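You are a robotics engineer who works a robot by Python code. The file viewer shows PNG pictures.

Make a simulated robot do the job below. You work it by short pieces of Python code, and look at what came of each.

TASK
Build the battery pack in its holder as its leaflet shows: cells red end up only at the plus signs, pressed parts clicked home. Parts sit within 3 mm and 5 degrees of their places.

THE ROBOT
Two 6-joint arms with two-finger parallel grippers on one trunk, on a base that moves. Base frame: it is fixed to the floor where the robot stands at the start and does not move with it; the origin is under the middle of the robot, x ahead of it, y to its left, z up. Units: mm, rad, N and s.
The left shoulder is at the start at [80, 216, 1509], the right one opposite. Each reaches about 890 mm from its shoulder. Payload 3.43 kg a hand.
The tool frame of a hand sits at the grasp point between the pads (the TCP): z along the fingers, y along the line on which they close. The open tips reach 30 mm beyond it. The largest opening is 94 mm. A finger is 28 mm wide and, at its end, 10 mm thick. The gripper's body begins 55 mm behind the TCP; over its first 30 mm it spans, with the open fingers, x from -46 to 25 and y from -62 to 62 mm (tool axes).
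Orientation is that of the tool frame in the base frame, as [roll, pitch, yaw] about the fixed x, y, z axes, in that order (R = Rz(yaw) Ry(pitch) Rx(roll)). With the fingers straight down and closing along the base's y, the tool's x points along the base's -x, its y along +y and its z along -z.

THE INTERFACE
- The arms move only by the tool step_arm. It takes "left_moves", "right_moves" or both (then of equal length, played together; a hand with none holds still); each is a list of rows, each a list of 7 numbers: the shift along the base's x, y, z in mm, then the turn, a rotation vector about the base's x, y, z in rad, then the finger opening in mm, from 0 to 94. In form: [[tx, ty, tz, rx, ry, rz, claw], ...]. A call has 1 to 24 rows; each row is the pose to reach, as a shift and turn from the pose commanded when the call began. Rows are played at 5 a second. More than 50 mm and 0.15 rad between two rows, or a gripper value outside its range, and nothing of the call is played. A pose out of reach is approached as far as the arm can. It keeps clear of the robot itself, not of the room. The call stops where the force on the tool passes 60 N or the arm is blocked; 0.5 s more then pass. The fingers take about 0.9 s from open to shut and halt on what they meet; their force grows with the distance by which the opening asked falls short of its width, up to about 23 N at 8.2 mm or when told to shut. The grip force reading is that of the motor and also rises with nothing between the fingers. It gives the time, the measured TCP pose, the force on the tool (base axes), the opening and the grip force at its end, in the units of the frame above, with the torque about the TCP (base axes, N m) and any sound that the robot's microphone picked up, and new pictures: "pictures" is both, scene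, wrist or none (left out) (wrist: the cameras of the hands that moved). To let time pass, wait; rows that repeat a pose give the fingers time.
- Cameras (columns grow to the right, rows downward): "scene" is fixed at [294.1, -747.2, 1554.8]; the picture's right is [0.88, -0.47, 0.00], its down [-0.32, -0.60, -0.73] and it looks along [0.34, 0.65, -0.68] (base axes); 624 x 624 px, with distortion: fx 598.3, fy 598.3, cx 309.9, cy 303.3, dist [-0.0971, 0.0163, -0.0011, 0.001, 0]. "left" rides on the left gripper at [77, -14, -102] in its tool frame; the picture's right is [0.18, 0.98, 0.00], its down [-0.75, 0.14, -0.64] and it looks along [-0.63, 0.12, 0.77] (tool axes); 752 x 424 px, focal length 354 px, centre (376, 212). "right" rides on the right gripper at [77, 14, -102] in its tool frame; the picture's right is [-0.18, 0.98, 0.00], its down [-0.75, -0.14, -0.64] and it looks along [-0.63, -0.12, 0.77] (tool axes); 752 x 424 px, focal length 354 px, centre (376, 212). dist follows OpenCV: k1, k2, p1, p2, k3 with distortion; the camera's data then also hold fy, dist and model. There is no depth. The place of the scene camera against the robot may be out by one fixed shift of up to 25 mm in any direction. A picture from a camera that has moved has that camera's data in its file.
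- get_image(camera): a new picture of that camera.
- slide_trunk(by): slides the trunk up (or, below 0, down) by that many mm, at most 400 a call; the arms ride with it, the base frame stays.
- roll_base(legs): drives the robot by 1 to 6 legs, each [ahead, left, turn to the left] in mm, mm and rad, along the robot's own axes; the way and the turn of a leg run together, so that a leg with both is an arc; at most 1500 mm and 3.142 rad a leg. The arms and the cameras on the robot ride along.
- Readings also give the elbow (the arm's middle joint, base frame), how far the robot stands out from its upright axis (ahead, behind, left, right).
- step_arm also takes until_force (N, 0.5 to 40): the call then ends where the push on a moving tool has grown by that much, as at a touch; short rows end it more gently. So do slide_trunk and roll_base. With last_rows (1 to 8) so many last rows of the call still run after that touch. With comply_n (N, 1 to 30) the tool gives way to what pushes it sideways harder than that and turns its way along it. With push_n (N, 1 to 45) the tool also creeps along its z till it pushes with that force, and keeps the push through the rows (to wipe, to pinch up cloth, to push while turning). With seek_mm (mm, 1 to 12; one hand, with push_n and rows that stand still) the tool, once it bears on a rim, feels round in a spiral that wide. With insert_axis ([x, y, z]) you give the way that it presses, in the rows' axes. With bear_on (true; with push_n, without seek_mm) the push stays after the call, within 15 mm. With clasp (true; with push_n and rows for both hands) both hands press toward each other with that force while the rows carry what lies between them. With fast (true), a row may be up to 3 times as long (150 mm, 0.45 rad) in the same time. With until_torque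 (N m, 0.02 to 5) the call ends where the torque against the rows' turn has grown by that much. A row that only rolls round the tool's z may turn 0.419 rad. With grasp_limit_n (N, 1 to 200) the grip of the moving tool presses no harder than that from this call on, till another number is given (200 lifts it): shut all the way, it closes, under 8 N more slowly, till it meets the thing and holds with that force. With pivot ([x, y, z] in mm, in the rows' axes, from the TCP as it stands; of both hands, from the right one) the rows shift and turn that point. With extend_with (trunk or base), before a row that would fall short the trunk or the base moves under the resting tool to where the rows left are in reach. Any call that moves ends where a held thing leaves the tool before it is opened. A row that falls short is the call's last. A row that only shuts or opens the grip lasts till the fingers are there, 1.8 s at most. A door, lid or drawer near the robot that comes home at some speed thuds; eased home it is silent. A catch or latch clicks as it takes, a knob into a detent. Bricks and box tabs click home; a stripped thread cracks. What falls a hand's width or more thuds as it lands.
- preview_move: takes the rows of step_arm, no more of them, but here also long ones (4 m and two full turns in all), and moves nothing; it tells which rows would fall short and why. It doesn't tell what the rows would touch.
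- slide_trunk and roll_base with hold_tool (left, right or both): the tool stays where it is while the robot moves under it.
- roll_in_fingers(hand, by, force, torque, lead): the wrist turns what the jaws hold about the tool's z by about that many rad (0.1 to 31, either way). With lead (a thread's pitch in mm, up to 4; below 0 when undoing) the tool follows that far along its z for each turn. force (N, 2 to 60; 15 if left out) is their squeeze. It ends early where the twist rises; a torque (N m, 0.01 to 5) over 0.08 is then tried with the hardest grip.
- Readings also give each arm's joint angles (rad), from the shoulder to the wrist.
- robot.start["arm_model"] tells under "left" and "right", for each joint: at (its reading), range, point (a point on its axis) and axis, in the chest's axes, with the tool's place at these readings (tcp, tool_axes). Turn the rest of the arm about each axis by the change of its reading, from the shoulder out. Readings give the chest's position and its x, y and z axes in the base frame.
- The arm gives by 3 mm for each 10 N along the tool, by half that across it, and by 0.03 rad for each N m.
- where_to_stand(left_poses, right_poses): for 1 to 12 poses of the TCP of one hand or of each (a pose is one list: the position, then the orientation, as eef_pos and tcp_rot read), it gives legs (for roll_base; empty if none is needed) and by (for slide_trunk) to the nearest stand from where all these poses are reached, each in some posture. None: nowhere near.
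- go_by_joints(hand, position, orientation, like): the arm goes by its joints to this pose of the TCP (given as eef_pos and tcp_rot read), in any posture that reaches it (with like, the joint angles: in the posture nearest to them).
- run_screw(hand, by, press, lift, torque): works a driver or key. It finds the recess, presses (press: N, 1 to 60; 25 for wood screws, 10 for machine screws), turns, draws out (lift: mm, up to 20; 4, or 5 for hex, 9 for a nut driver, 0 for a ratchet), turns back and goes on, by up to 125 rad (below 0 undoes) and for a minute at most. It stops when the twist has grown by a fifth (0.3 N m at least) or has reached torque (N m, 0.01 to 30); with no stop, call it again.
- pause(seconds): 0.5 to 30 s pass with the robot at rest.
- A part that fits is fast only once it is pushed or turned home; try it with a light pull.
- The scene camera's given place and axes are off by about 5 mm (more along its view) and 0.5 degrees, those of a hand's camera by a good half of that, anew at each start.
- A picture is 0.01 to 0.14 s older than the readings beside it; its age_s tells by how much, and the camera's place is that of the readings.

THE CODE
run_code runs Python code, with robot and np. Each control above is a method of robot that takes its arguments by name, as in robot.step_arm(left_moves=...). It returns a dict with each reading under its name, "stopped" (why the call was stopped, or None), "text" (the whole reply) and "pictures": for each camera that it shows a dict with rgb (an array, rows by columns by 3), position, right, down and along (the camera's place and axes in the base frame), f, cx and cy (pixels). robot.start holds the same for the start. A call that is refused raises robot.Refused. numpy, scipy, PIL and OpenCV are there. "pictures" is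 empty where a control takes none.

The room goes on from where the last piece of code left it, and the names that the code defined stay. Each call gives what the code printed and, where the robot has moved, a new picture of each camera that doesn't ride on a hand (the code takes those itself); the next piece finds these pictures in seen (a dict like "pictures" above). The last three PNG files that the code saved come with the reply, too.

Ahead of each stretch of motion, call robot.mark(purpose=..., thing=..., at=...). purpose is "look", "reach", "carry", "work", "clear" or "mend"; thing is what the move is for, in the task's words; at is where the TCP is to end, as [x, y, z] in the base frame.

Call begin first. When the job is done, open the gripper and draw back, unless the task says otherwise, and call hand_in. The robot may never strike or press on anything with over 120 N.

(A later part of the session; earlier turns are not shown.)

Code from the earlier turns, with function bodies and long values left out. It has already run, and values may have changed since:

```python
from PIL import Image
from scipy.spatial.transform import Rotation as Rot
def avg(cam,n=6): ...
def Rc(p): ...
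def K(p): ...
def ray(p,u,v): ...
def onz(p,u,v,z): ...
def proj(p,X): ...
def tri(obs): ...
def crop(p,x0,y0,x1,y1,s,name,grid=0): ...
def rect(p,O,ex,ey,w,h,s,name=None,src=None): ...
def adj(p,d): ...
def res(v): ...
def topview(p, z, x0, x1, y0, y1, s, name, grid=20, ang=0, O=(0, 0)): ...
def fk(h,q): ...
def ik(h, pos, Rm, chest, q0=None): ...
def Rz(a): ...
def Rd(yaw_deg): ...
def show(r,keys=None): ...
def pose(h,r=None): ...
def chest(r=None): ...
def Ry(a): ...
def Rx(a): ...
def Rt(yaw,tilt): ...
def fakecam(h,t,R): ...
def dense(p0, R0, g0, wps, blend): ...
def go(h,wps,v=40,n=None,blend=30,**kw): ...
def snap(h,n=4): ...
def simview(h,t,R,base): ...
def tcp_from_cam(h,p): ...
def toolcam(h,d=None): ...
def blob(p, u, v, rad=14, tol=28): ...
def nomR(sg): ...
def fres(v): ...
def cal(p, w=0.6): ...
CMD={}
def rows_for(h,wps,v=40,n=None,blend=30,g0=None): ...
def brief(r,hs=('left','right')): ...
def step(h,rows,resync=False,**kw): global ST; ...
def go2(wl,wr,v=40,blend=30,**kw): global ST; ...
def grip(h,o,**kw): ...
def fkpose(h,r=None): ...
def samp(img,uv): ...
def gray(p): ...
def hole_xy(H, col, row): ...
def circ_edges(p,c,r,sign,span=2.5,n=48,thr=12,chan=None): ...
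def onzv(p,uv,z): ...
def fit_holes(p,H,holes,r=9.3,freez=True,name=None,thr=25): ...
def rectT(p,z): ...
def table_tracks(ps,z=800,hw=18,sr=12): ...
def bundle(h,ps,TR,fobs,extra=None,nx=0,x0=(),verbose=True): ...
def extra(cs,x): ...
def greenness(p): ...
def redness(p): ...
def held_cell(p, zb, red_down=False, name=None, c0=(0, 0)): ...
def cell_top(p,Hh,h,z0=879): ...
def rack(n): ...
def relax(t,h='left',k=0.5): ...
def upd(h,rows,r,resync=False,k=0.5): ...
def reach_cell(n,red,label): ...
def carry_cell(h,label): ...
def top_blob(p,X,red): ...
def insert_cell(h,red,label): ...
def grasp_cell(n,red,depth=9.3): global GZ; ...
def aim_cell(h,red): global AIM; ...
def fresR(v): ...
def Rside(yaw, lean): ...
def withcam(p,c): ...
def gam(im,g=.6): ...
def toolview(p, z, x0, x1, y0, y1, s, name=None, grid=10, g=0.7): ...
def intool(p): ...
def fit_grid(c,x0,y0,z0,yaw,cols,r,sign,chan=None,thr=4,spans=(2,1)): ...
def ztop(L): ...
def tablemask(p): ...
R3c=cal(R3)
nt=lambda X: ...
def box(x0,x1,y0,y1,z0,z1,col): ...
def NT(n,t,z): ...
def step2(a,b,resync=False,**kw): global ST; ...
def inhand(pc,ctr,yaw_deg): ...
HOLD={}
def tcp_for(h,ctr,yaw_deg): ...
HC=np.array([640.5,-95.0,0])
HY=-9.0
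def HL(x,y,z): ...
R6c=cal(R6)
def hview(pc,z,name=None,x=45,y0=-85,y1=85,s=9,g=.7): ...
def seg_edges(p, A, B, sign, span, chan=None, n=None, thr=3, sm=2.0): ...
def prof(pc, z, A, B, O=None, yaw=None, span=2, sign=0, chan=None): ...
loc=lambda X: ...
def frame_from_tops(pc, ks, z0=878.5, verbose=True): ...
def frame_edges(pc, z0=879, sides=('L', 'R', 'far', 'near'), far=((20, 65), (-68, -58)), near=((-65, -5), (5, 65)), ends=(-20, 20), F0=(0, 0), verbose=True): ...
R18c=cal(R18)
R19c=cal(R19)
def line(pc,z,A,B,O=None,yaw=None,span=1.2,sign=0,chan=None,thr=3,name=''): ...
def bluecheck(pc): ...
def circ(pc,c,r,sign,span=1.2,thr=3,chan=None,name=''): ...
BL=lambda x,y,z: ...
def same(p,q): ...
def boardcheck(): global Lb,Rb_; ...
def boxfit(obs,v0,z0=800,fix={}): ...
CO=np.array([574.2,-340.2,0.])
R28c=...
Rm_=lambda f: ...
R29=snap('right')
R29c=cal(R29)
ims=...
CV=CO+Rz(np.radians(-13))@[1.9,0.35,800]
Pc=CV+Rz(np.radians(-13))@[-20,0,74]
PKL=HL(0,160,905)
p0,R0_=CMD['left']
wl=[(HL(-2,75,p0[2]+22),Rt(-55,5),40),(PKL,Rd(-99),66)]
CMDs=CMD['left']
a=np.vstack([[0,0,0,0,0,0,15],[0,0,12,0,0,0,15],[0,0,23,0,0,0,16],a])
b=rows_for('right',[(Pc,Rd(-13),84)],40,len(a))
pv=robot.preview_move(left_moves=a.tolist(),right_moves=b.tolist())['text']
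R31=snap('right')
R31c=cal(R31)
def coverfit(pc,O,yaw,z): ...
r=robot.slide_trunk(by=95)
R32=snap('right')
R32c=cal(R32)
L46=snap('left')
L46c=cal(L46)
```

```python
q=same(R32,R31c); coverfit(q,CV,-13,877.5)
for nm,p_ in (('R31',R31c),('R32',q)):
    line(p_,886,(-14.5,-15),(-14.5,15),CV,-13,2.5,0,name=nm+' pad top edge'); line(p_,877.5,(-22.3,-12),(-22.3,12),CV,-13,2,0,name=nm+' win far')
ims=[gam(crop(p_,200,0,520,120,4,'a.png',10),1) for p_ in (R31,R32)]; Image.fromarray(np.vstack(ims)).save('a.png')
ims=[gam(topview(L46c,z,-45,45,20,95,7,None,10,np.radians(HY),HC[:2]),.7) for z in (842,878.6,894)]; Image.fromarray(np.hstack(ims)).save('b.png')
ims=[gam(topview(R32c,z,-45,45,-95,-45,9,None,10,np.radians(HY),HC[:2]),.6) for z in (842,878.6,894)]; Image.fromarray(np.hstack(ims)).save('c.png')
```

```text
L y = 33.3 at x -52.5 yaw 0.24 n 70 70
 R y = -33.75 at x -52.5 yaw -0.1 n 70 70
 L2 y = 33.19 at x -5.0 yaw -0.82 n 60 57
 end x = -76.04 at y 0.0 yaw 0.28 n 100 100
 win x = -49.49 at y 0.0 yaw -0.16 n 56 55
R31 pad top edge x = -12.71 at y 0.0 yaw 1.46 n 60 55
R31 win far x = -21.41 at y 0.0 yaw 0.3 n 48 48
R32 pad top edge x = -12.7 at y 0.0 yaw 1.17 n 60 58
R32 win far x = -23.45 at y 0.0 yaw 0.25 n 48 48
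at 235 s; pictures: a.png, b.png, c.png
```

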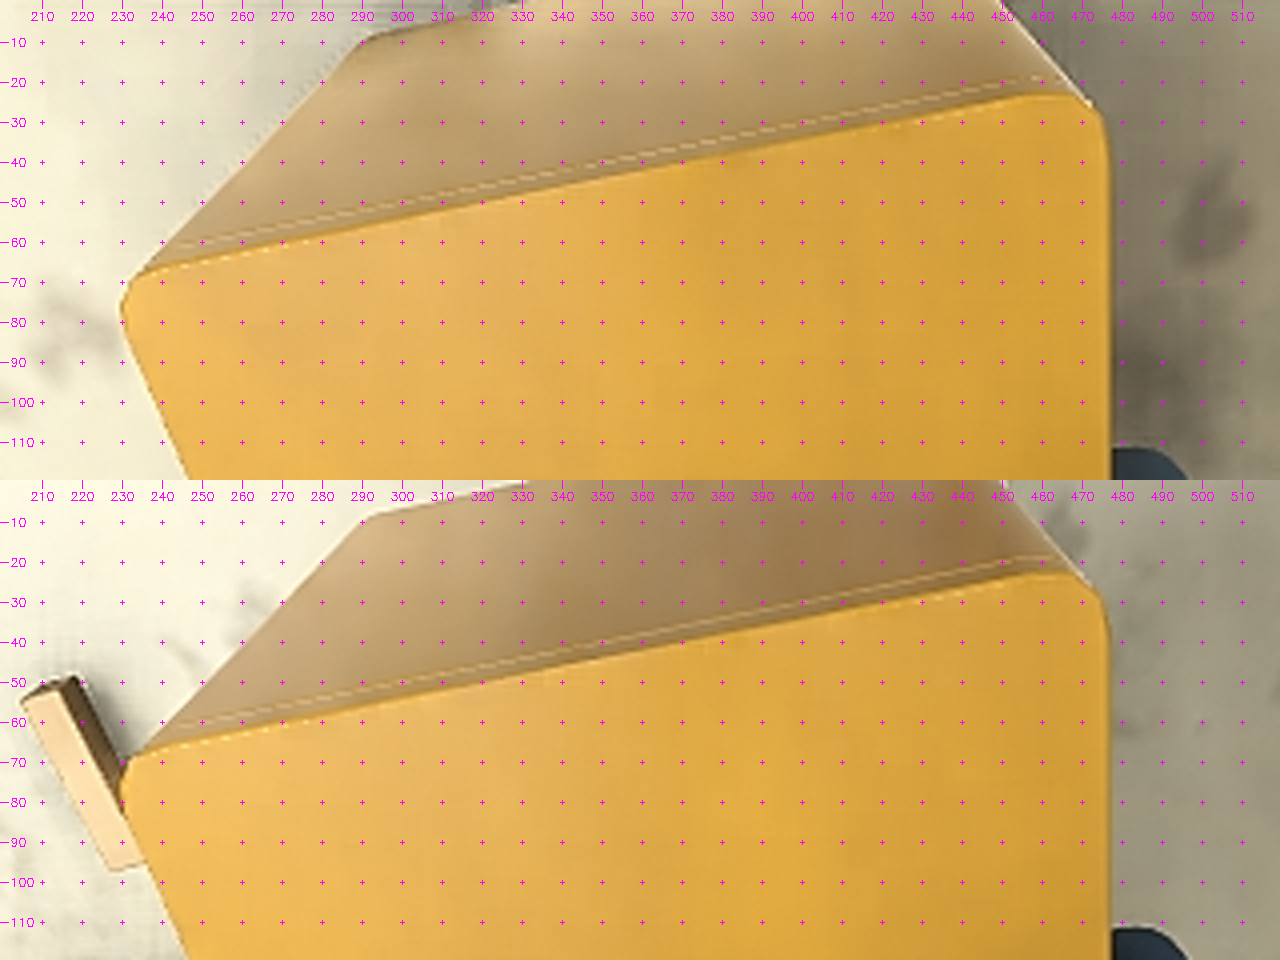

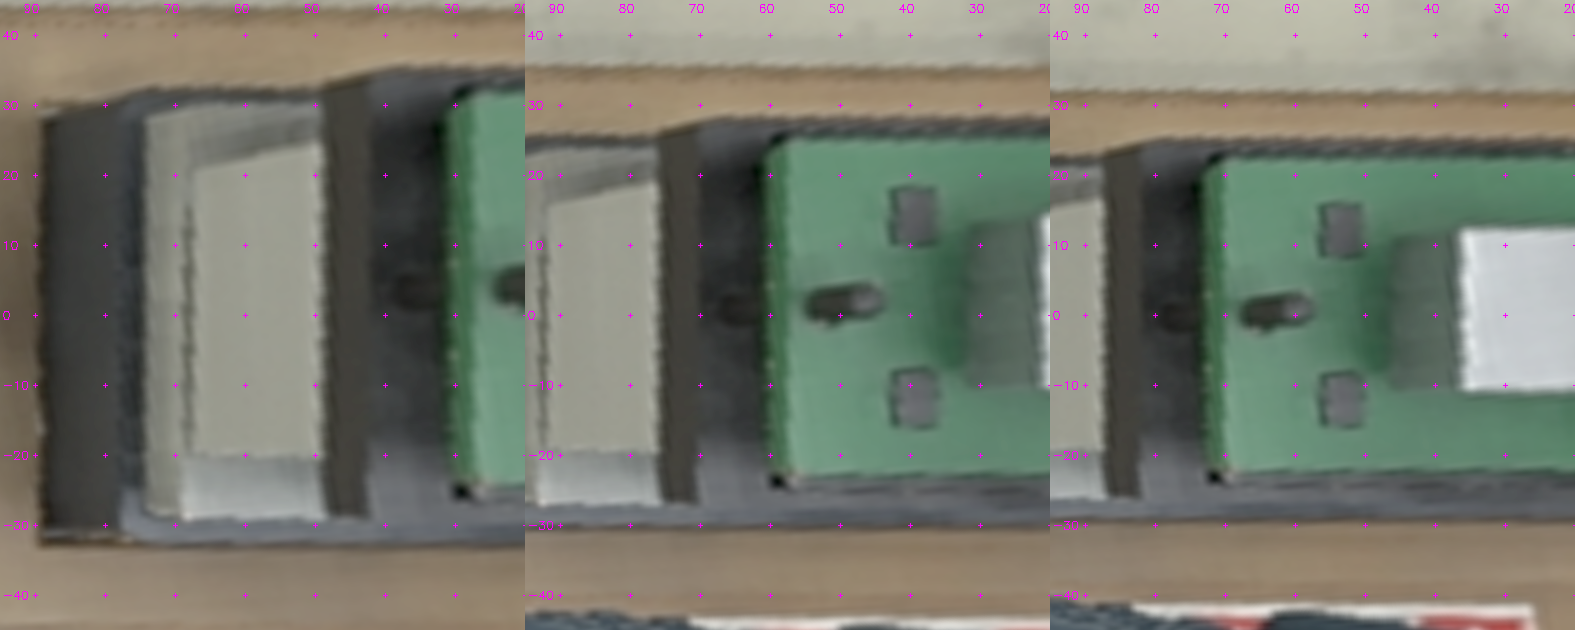

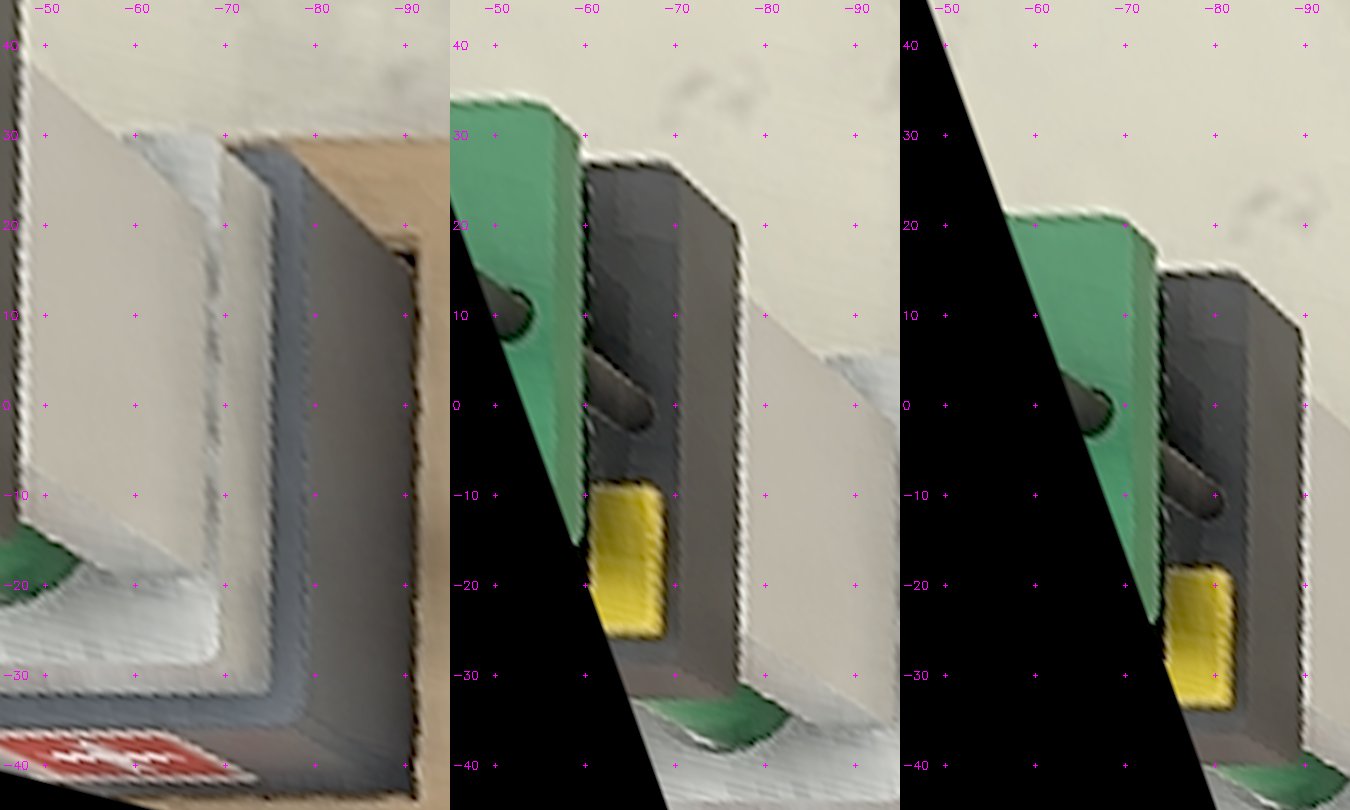

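```python
HOLD['right']=inhand(R31c,CV+Rz(np.radians(-13))@[.3,-.25,.8],-12.9); print(HOLD['right'][0])
Pt,Rt_=tcp_for('right',HL(-0.4,-0.3,899.5),HY+90-0.2); print(Pt,loc(Pt))
p0,R0_=CMD['right']
Rm_=lambda f:Rz(np.radians(f*93.7))@R0_
wr=[(p0+(Pt-p0)*[.25,.25,0]+[0,0,36],Rm_(.25),57),(Pt+[0,0,30],Rt_,57)]
b=rows_for('right',wr,42,None,25); e=b[-1].copy()
for dz in (-9,-21,-30):
    x=e.copy(); x[2]+=dz; b=np.vstack([b,x])
for x in b:
    R_=Rot.from_rotvec(x[3:6]).as_matrix()@R0_; c=p0+x[:3]+R_@HOLD['right'][0]; Rb=R_@HOLD['right'][1]
    print(loc(c),np.degrees(x[5]).round(),loc(c+Rb@[76,33,0])[:2],loc(c+Rb@[76,-33,0])[:2])
pv=robot.preview_move(right_moves=b.tolist())['text']; print(pv[:400])
```

```text
[-21.70794444   0.12862172  73.5571155 ]
[ 636.64102559 -116.39168969  973.13807315] [-4.7000e-01 -2.1730e+01  9.7314e+02]
[ -24.21 -243.7   900.51] 3.0 [  52.09 -211.39] [  51.49 -277.39]
[ -21.09 -225.37  910.46] 10.0 [  51.07 -184.66] [  57.92 -250.3 ]
[ -17.78 -203.84  921.79] 18.0 [  48.35 -153.92] [  63.85 -218.08]
[ -14.82 -182.41  928.75] 25.0 [  44.1  -124.16] [  67.97 -185.69]
[ -12.22 -161.12  930.97] 33.0 [ 38.46 -95.57] [  70.28 -153.39]
[  -9.94 -140.01  930.82] 40.0 [ 31.59 -68.31] [  70.8  -121.41]
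[  -7.97 -119.12  930.63] 48.0 [ 23.69 -42.55] [ 69.59 -89.98]
[ -6.27 -98.5  930.44] 56.0 [ 14.96 -18.41] [ 66.74 -59.32]
[ -4.8  -78.17 930.26] 63.0 [5.61 4.03] [ 62.37 -29.66]
[ -3.52 -58.17 930.07] 71.0 [-4.11 24.69] [56.62 -1.17]
[ -2.4  -38.51 929.88] 79.0 [-13.97  43.53] [49.65 25.96]
[ -1.37 -19.22 929.69] 86.0 [-23.72  60.57] [41.66 51.58]
[-6.9000e-01 -5.9400e+00  9.2956e+02] 91.0 [-30.36  71.42] [35.58 68.56]
[-4.000e-01 -3.000e-01  9.295e+02] 94.0 [-33.13  75.81] [32.87 75.58]
[-4.000e-01 -3.000e-01  9.205e+02] 94.0 [-33.13  75.81] [32.87 75.58]
[-4.000e-01 -3.000e-01  9.085e+02] 94.0 [-33.13  75.81] [32.87 75.58]
[-4.000e-01 -3.000e-01  8.995e+02] 94.0 [-33.13  75.81] [32.87 75.58]
every row is in reach
at 235 s; pictures: scene
```

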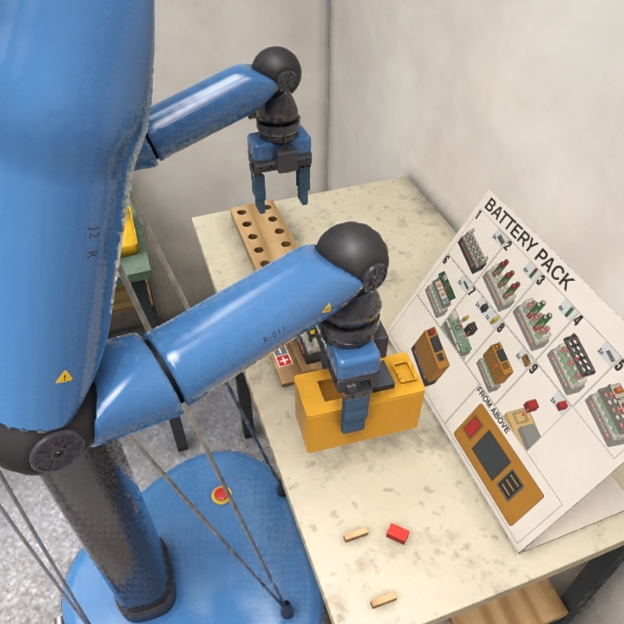

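```python
b[-1,2]+=2; b[-2,2]+=1
robot.mark(purpose='carry',thing='cover',at=(Pt+[0,0,2]).round(1).tolist())
r=step('right',b)
R33=snap('right'); R33c=cal(R33); L47=snap('left'); L47c=same(L47,L46c)
t,R=R33c['tcpb']; Cb=t+R@HOLD['right'][0]; print(loc(Cb),np.degrees(Rot.from_matrix(R@HOLD['right'][1]).as_euler('xyz')).round(2))
Image.fromarray(np.vstack([gam(L47['rgb']),gam(R33['rgb'],.9)])).resize((1128,1272),Image.LANCZOS).save('a.png')
ims=[gam(topview(L47c,z,-45,45,45,100,9,None,5,np.radians(HY),HC[:2]),.7) for z in (839,878.6,Cb[2])]; Image.fromarray(np.hstack(ims)).save('b.png')
```

```text
right t 238.9 pos [636.8, -118.5, 975.5] rot [-3.14, -0.001, -1.734] F [0.6, 0.8, -2.3] T [-0.04, 0.02, -0.01] open 70.5 grip 22.7
   meas-cmd [ 0.2 -2.1  0.4] [ 0.0028  0.0003 -0.0051]
[ 7.0000e-02 -1.9700e+00  9.0198e+02] [-0.   -0.2  80.62]
at 239 s; pictures: scene, a.png, b.png
```

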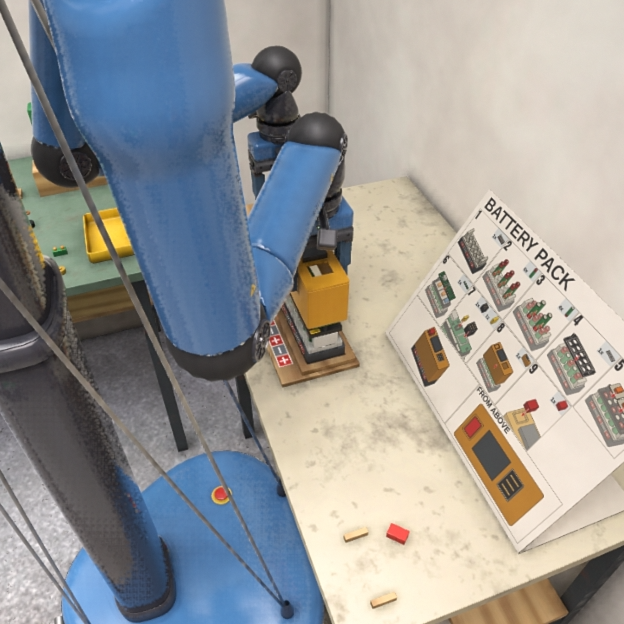

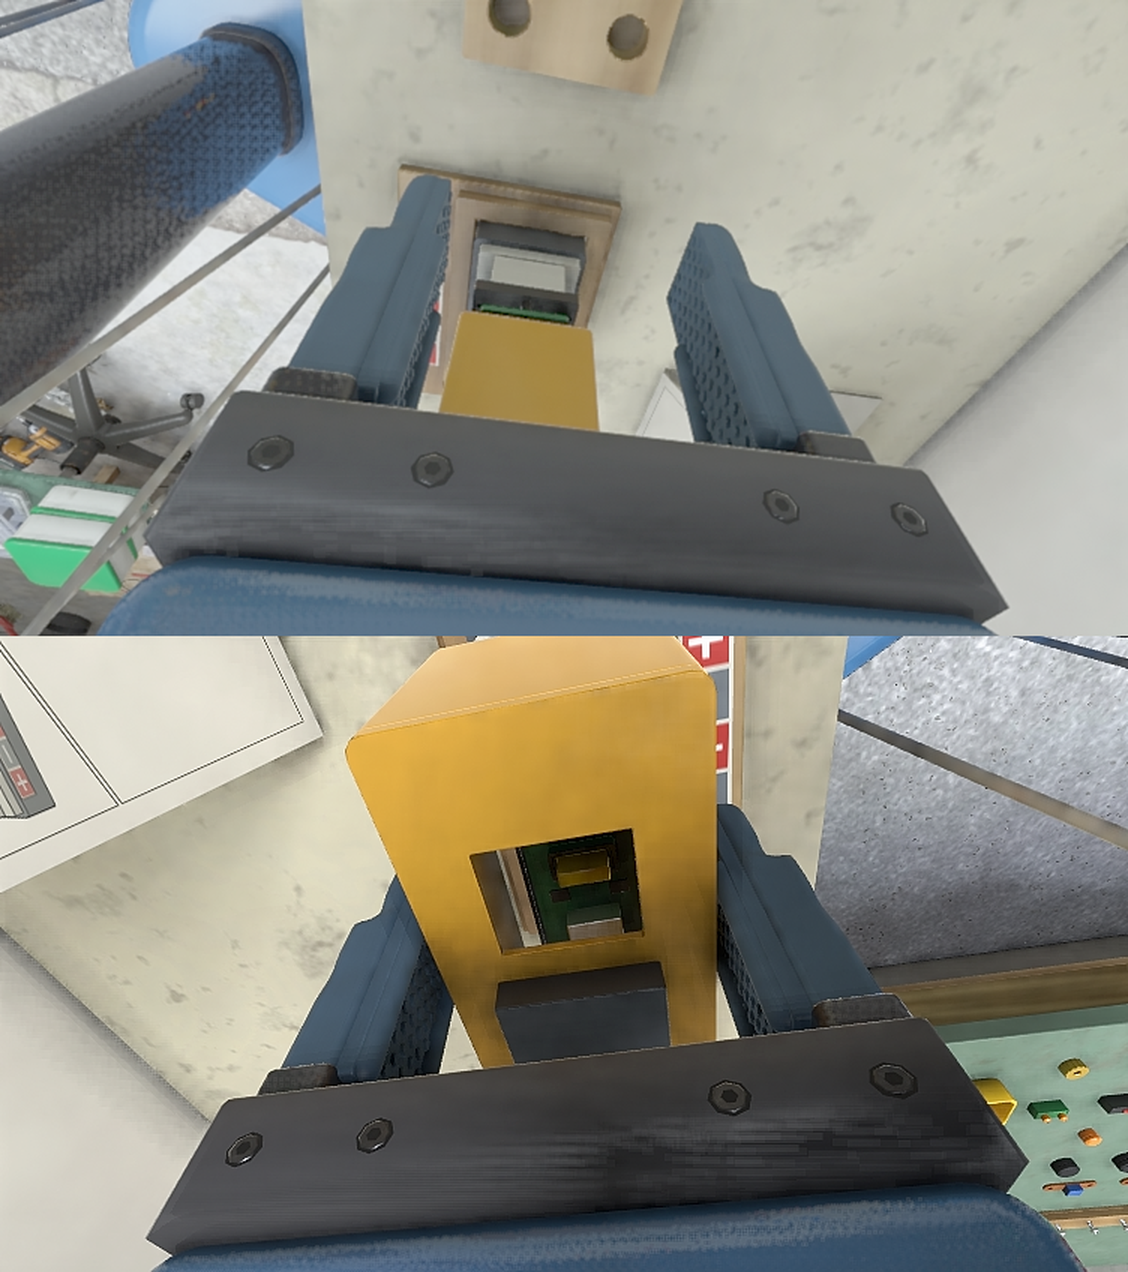

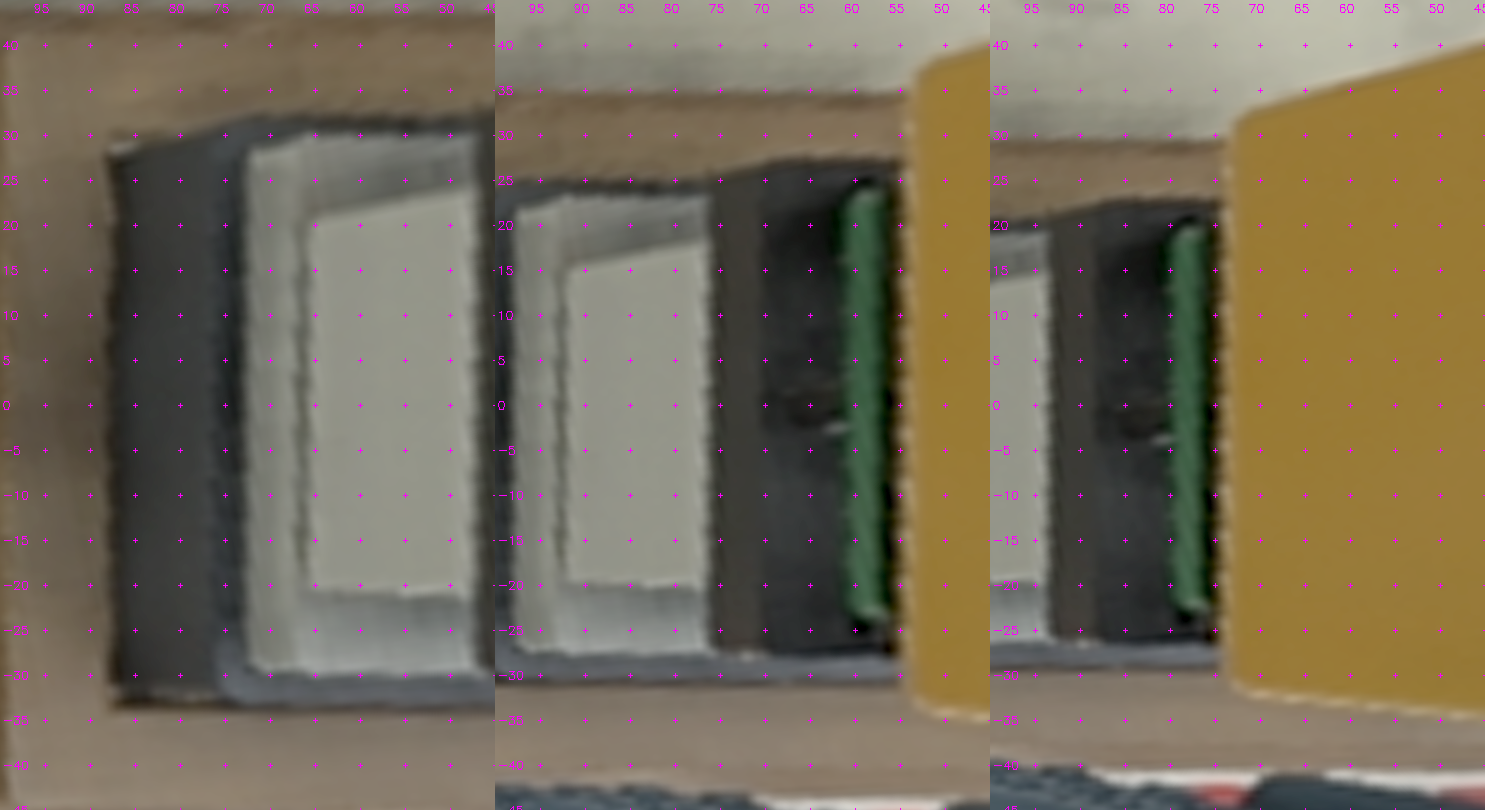

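```python
d=Rz(np.radians(HY))@[-0.5,1.0,0]; th=np.radians(.15)
robot.mark(purpose='carry',thing='cover',at=(t+d+[0,0,-63]).round(1).tolist())
zs=[-2,-6,-10,-15,-20,-24,-28,-33,-38,-43,-48,-52,-55,-58,-60.5,-63,-65,-67,-69]
rows=[[d[0],d[1],z,0,0,th,57] for z in zs]
r=step('right',rows,until_force=4); print(r.get('heard'))
def covercheck():
    global Rk,Lk
    Rk=cal(snap('right')); Lk=same(snap('left'),L46c)
    t,R=Rk['tcpb']; Cb=t+R@HOLD['right'][0]; print(loc(Cb),np.degrees(Rot.from_matrix(R@HOLD['right'][1]).as_euler('xyz')).round(2))
    Image.fromarray(np.vstack([gam(Lk['rgb']),gam(Rk['rgb'],.9)])).resize((1128,1272),Image.LANCZOS).save('a.png')
    ims=[gam(topview(Lk,z,-45,45,45,100,9,None,5,np.radians(HY),HC[:2]),.7) for z in (839,Cb[2])]
    ims.append(gam(topview(Rk,Cb[2]+77.5,-45,45,-80,-15,9,None,5,np.radians(HY),HC[:2]),.8)); Image.fromarray(np.hstack(ims)).save('b.png')
covercheck()
```

```text
right t 242.4 pos [639.6, -113.9, 919.0] rot [-3.14, 0.001, -1.732] F [-0.2, 0.8, -1.5] T [-0.01, 0.04, 0.03] open 70.5 grip 22.7
  stopped: stopped in row 15 (right hand): the force on the tool changed by as much as was asked; the commanded pose now lies on the row's line, as far along as the tool got {'stopped in row 15 (right hand)': "the force on the tool changed by as much as was asked; the commanded pose now lies on the row's line, as far along as the tool got"}
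   meas-cmd [ 3.2  2.5 12.7] [ 0.0034 -0.0002 -0.0032]
None
[  1.7    3.04 846.07] [ 3.000e-02 -2.300e-01  8.065e+01]
at 242 s; pictures: scene, a.png, b.png
```

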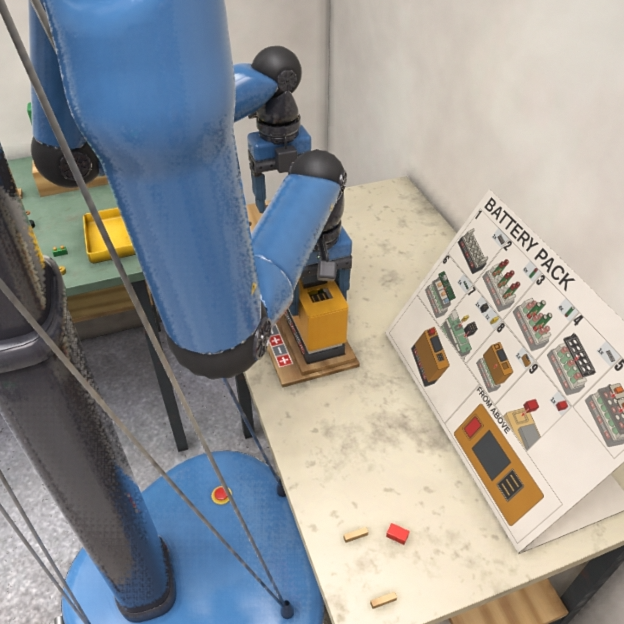

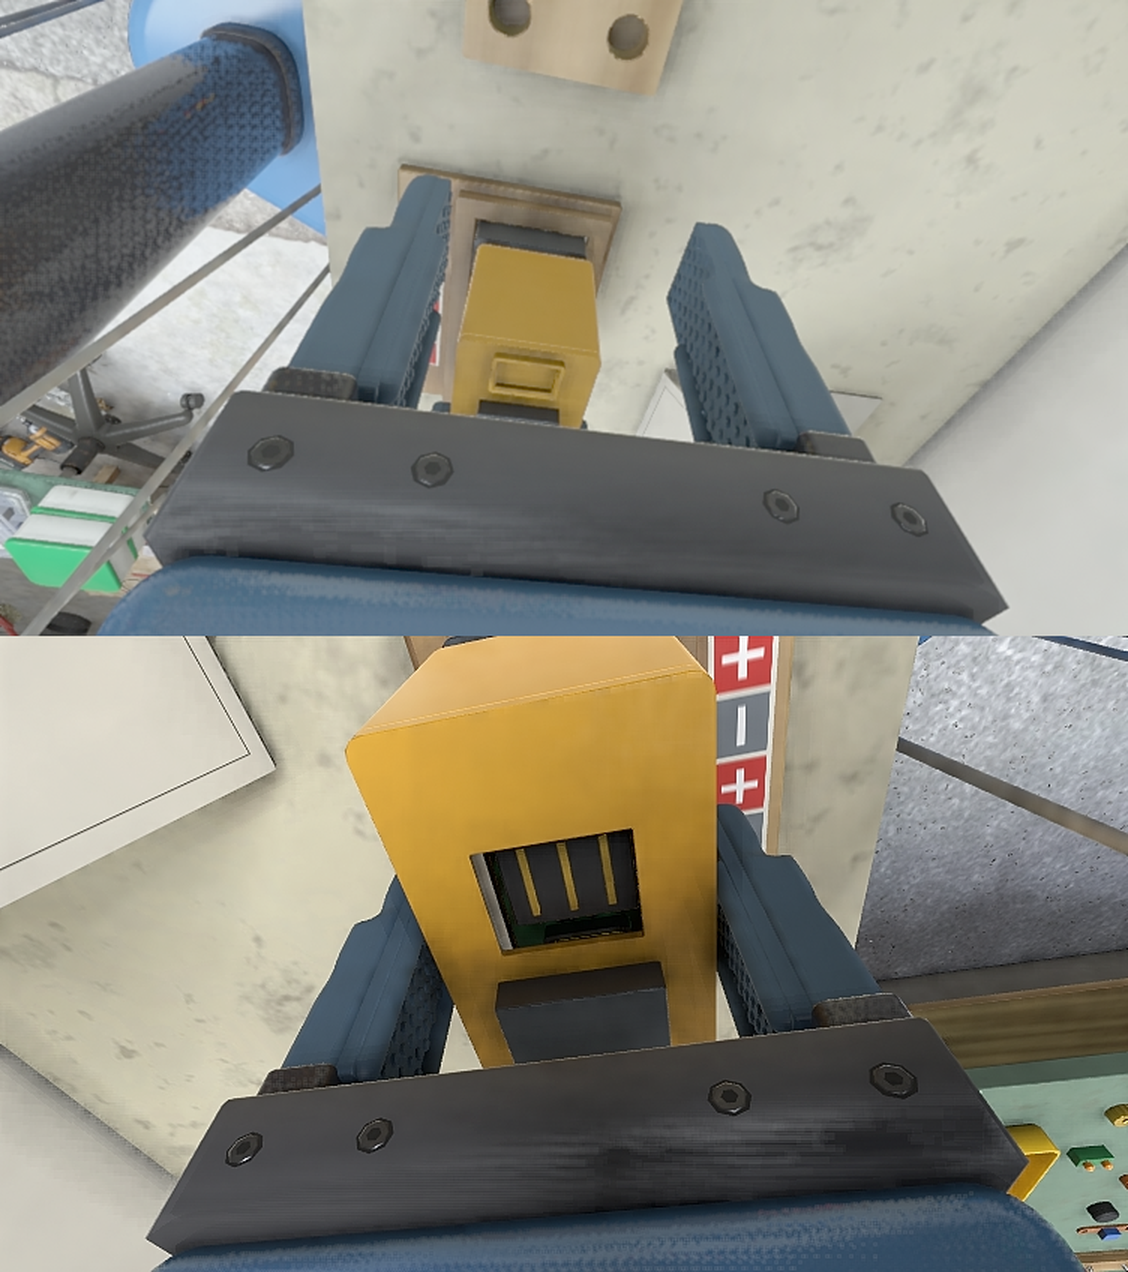

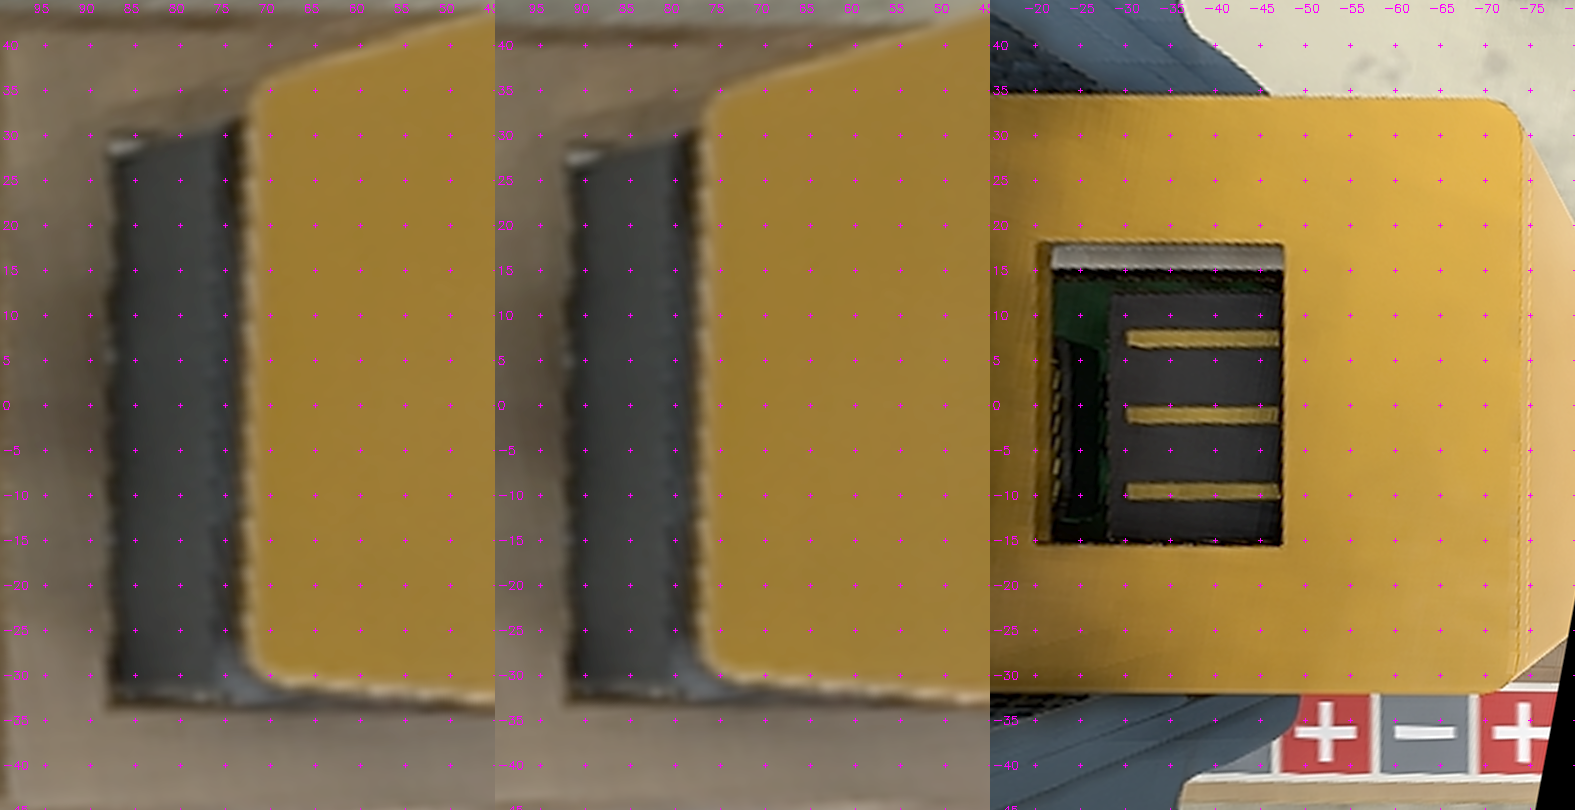

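```python
d=Rz(np.radians(HY))@[-2.1,-1.8,0]; th=np.radians(.3)
t=Rk['tcpb'][0]
robot.mark(purpose='carry',thing='cover',at=(t+d+[0,0,-7]).round(1).tolist())
rows=[[d[0]*.5,d[1]*.5,.6,0,0,th*.5,57],[d[0],d[1],.6,0,0,th,57]]+[[d[0],d[1],z,0,0,th,57] for z in (0,-1.5,-3,-4.5,-6,-7.5,-9,-10.5,-12)]
r=step('right',rows,until_force=5); print(r.get('heard'))
covercheck()
```

```text
right t 244.9 pos [636.9, -115.1, 913.1] rot [-3.141, -0.004, -1.724] F [1.0, 0.8, -0.8] T [0.0, -0.07, -0.01] open 70.5 grip 23.0
  stopped: stopped in row 10 (right hand): the force on the tool changed by as much as was asked; the commanded pose now lies on the row's line, as far along as the tool got {'stopped in row 10 (right hand)': "the force on the tool changed by as much as was asked; the commanded pose now lies on the row's line, as far along as the tool got"}
   meas-cmd [-0.3  0.2  6.1] [-0.0048  0.0018  0.0028]
None
[-1.2700e+00  4.4000e-01  8.3945e+02] [ 1.200e-01 -7.000e-02  8.112e+01]
at 245 s; pictures: scene, a.png, b.png
```

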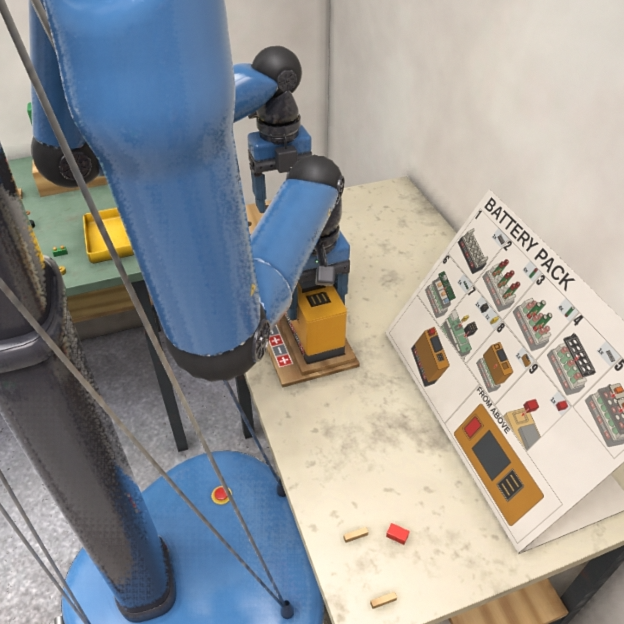

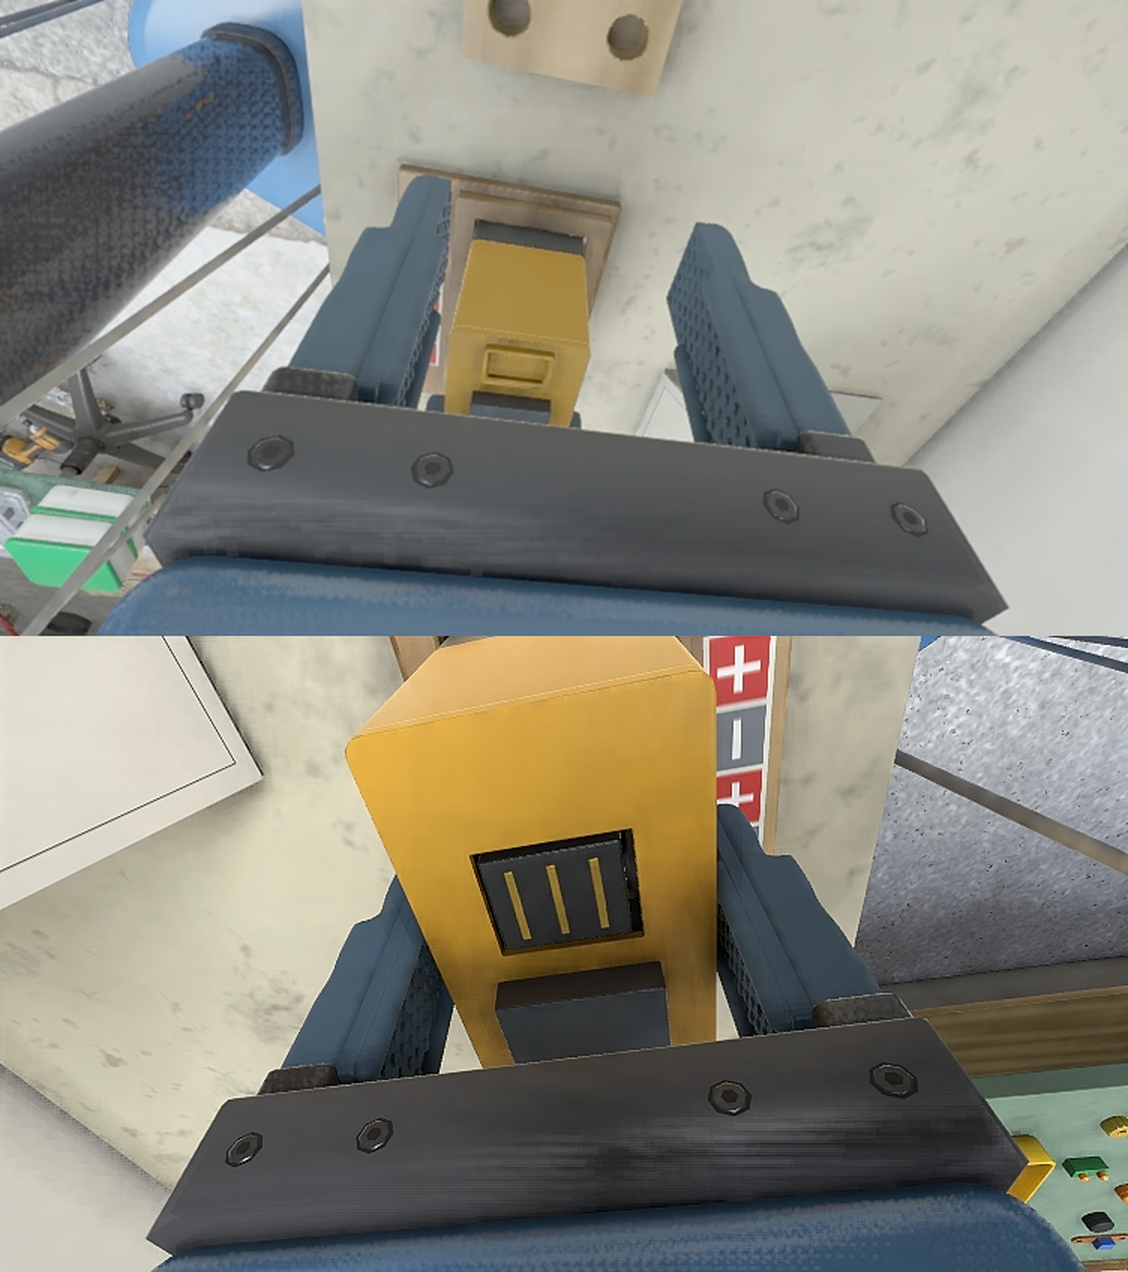

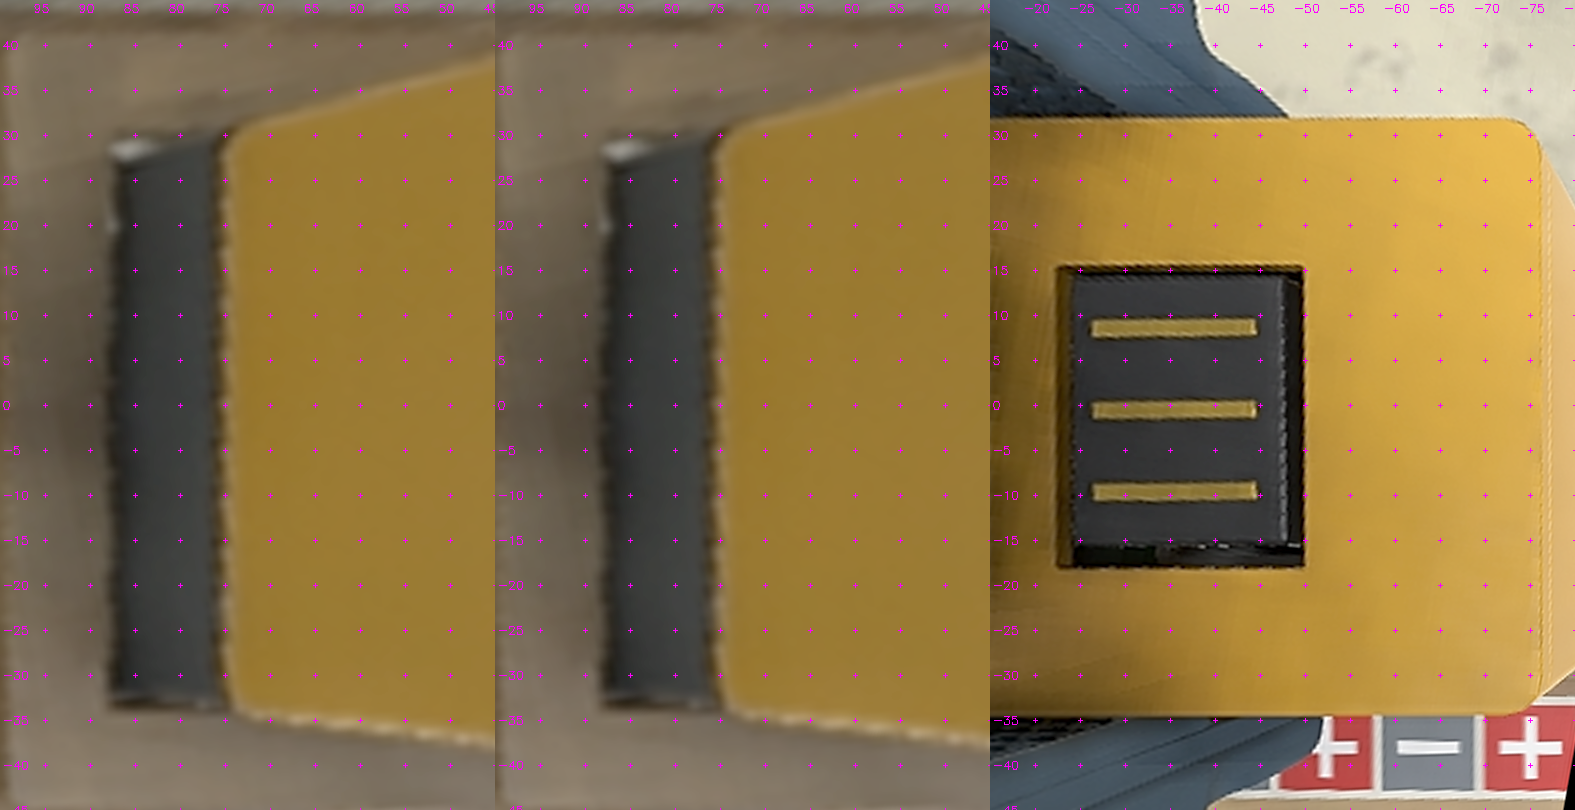

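```python
d=Rz(np.radians(HY))@[0.5,0,0]; t=Rk['tcpb'][0]
robot.mark(purpose='work',thing='cover',at=(t+d+[0,0,-1.2]).round(1).tolist())
rows=[[d[0],d[1],z,0,0,0,57] for z in (-.5,-2,-3.5,-5,-6.5,-8,-9.5,-11)]
r=step('right',rows,until_force=18); print(r.get('heard'))
covercheck()
```

```text
right t 246.9 pos [637.0, -116.1, 912.9] rot [-3.141, -0.002, -1.724] F [0.8, 2.5, 0.0] T [-0.02, 0.04, -0.02] open 70.5 grip 22.7
  stopped: stopped in row 8 (right hand): the force on the tool changed by as much as was asked; the commanded pose now lies on the row's line, as far along as the tool got {'heard': 'snap', 'stopped in row 8 (right hand)': "the force on the tool changed by as much as was asked; the commanded pose now lies on the row's line, as far along as the tool got"}
   meas-cmd [-0.4 -0.9 10.8] [ 0.002  -0.0003 -0.    ]
snap
[-8.5000e-01  3.5000e-01  8.3936e+02] [ 7.000e-02 -1.300e-01  8.118e+01]
at 247 s; pictures: scene, a.png, b.png
```

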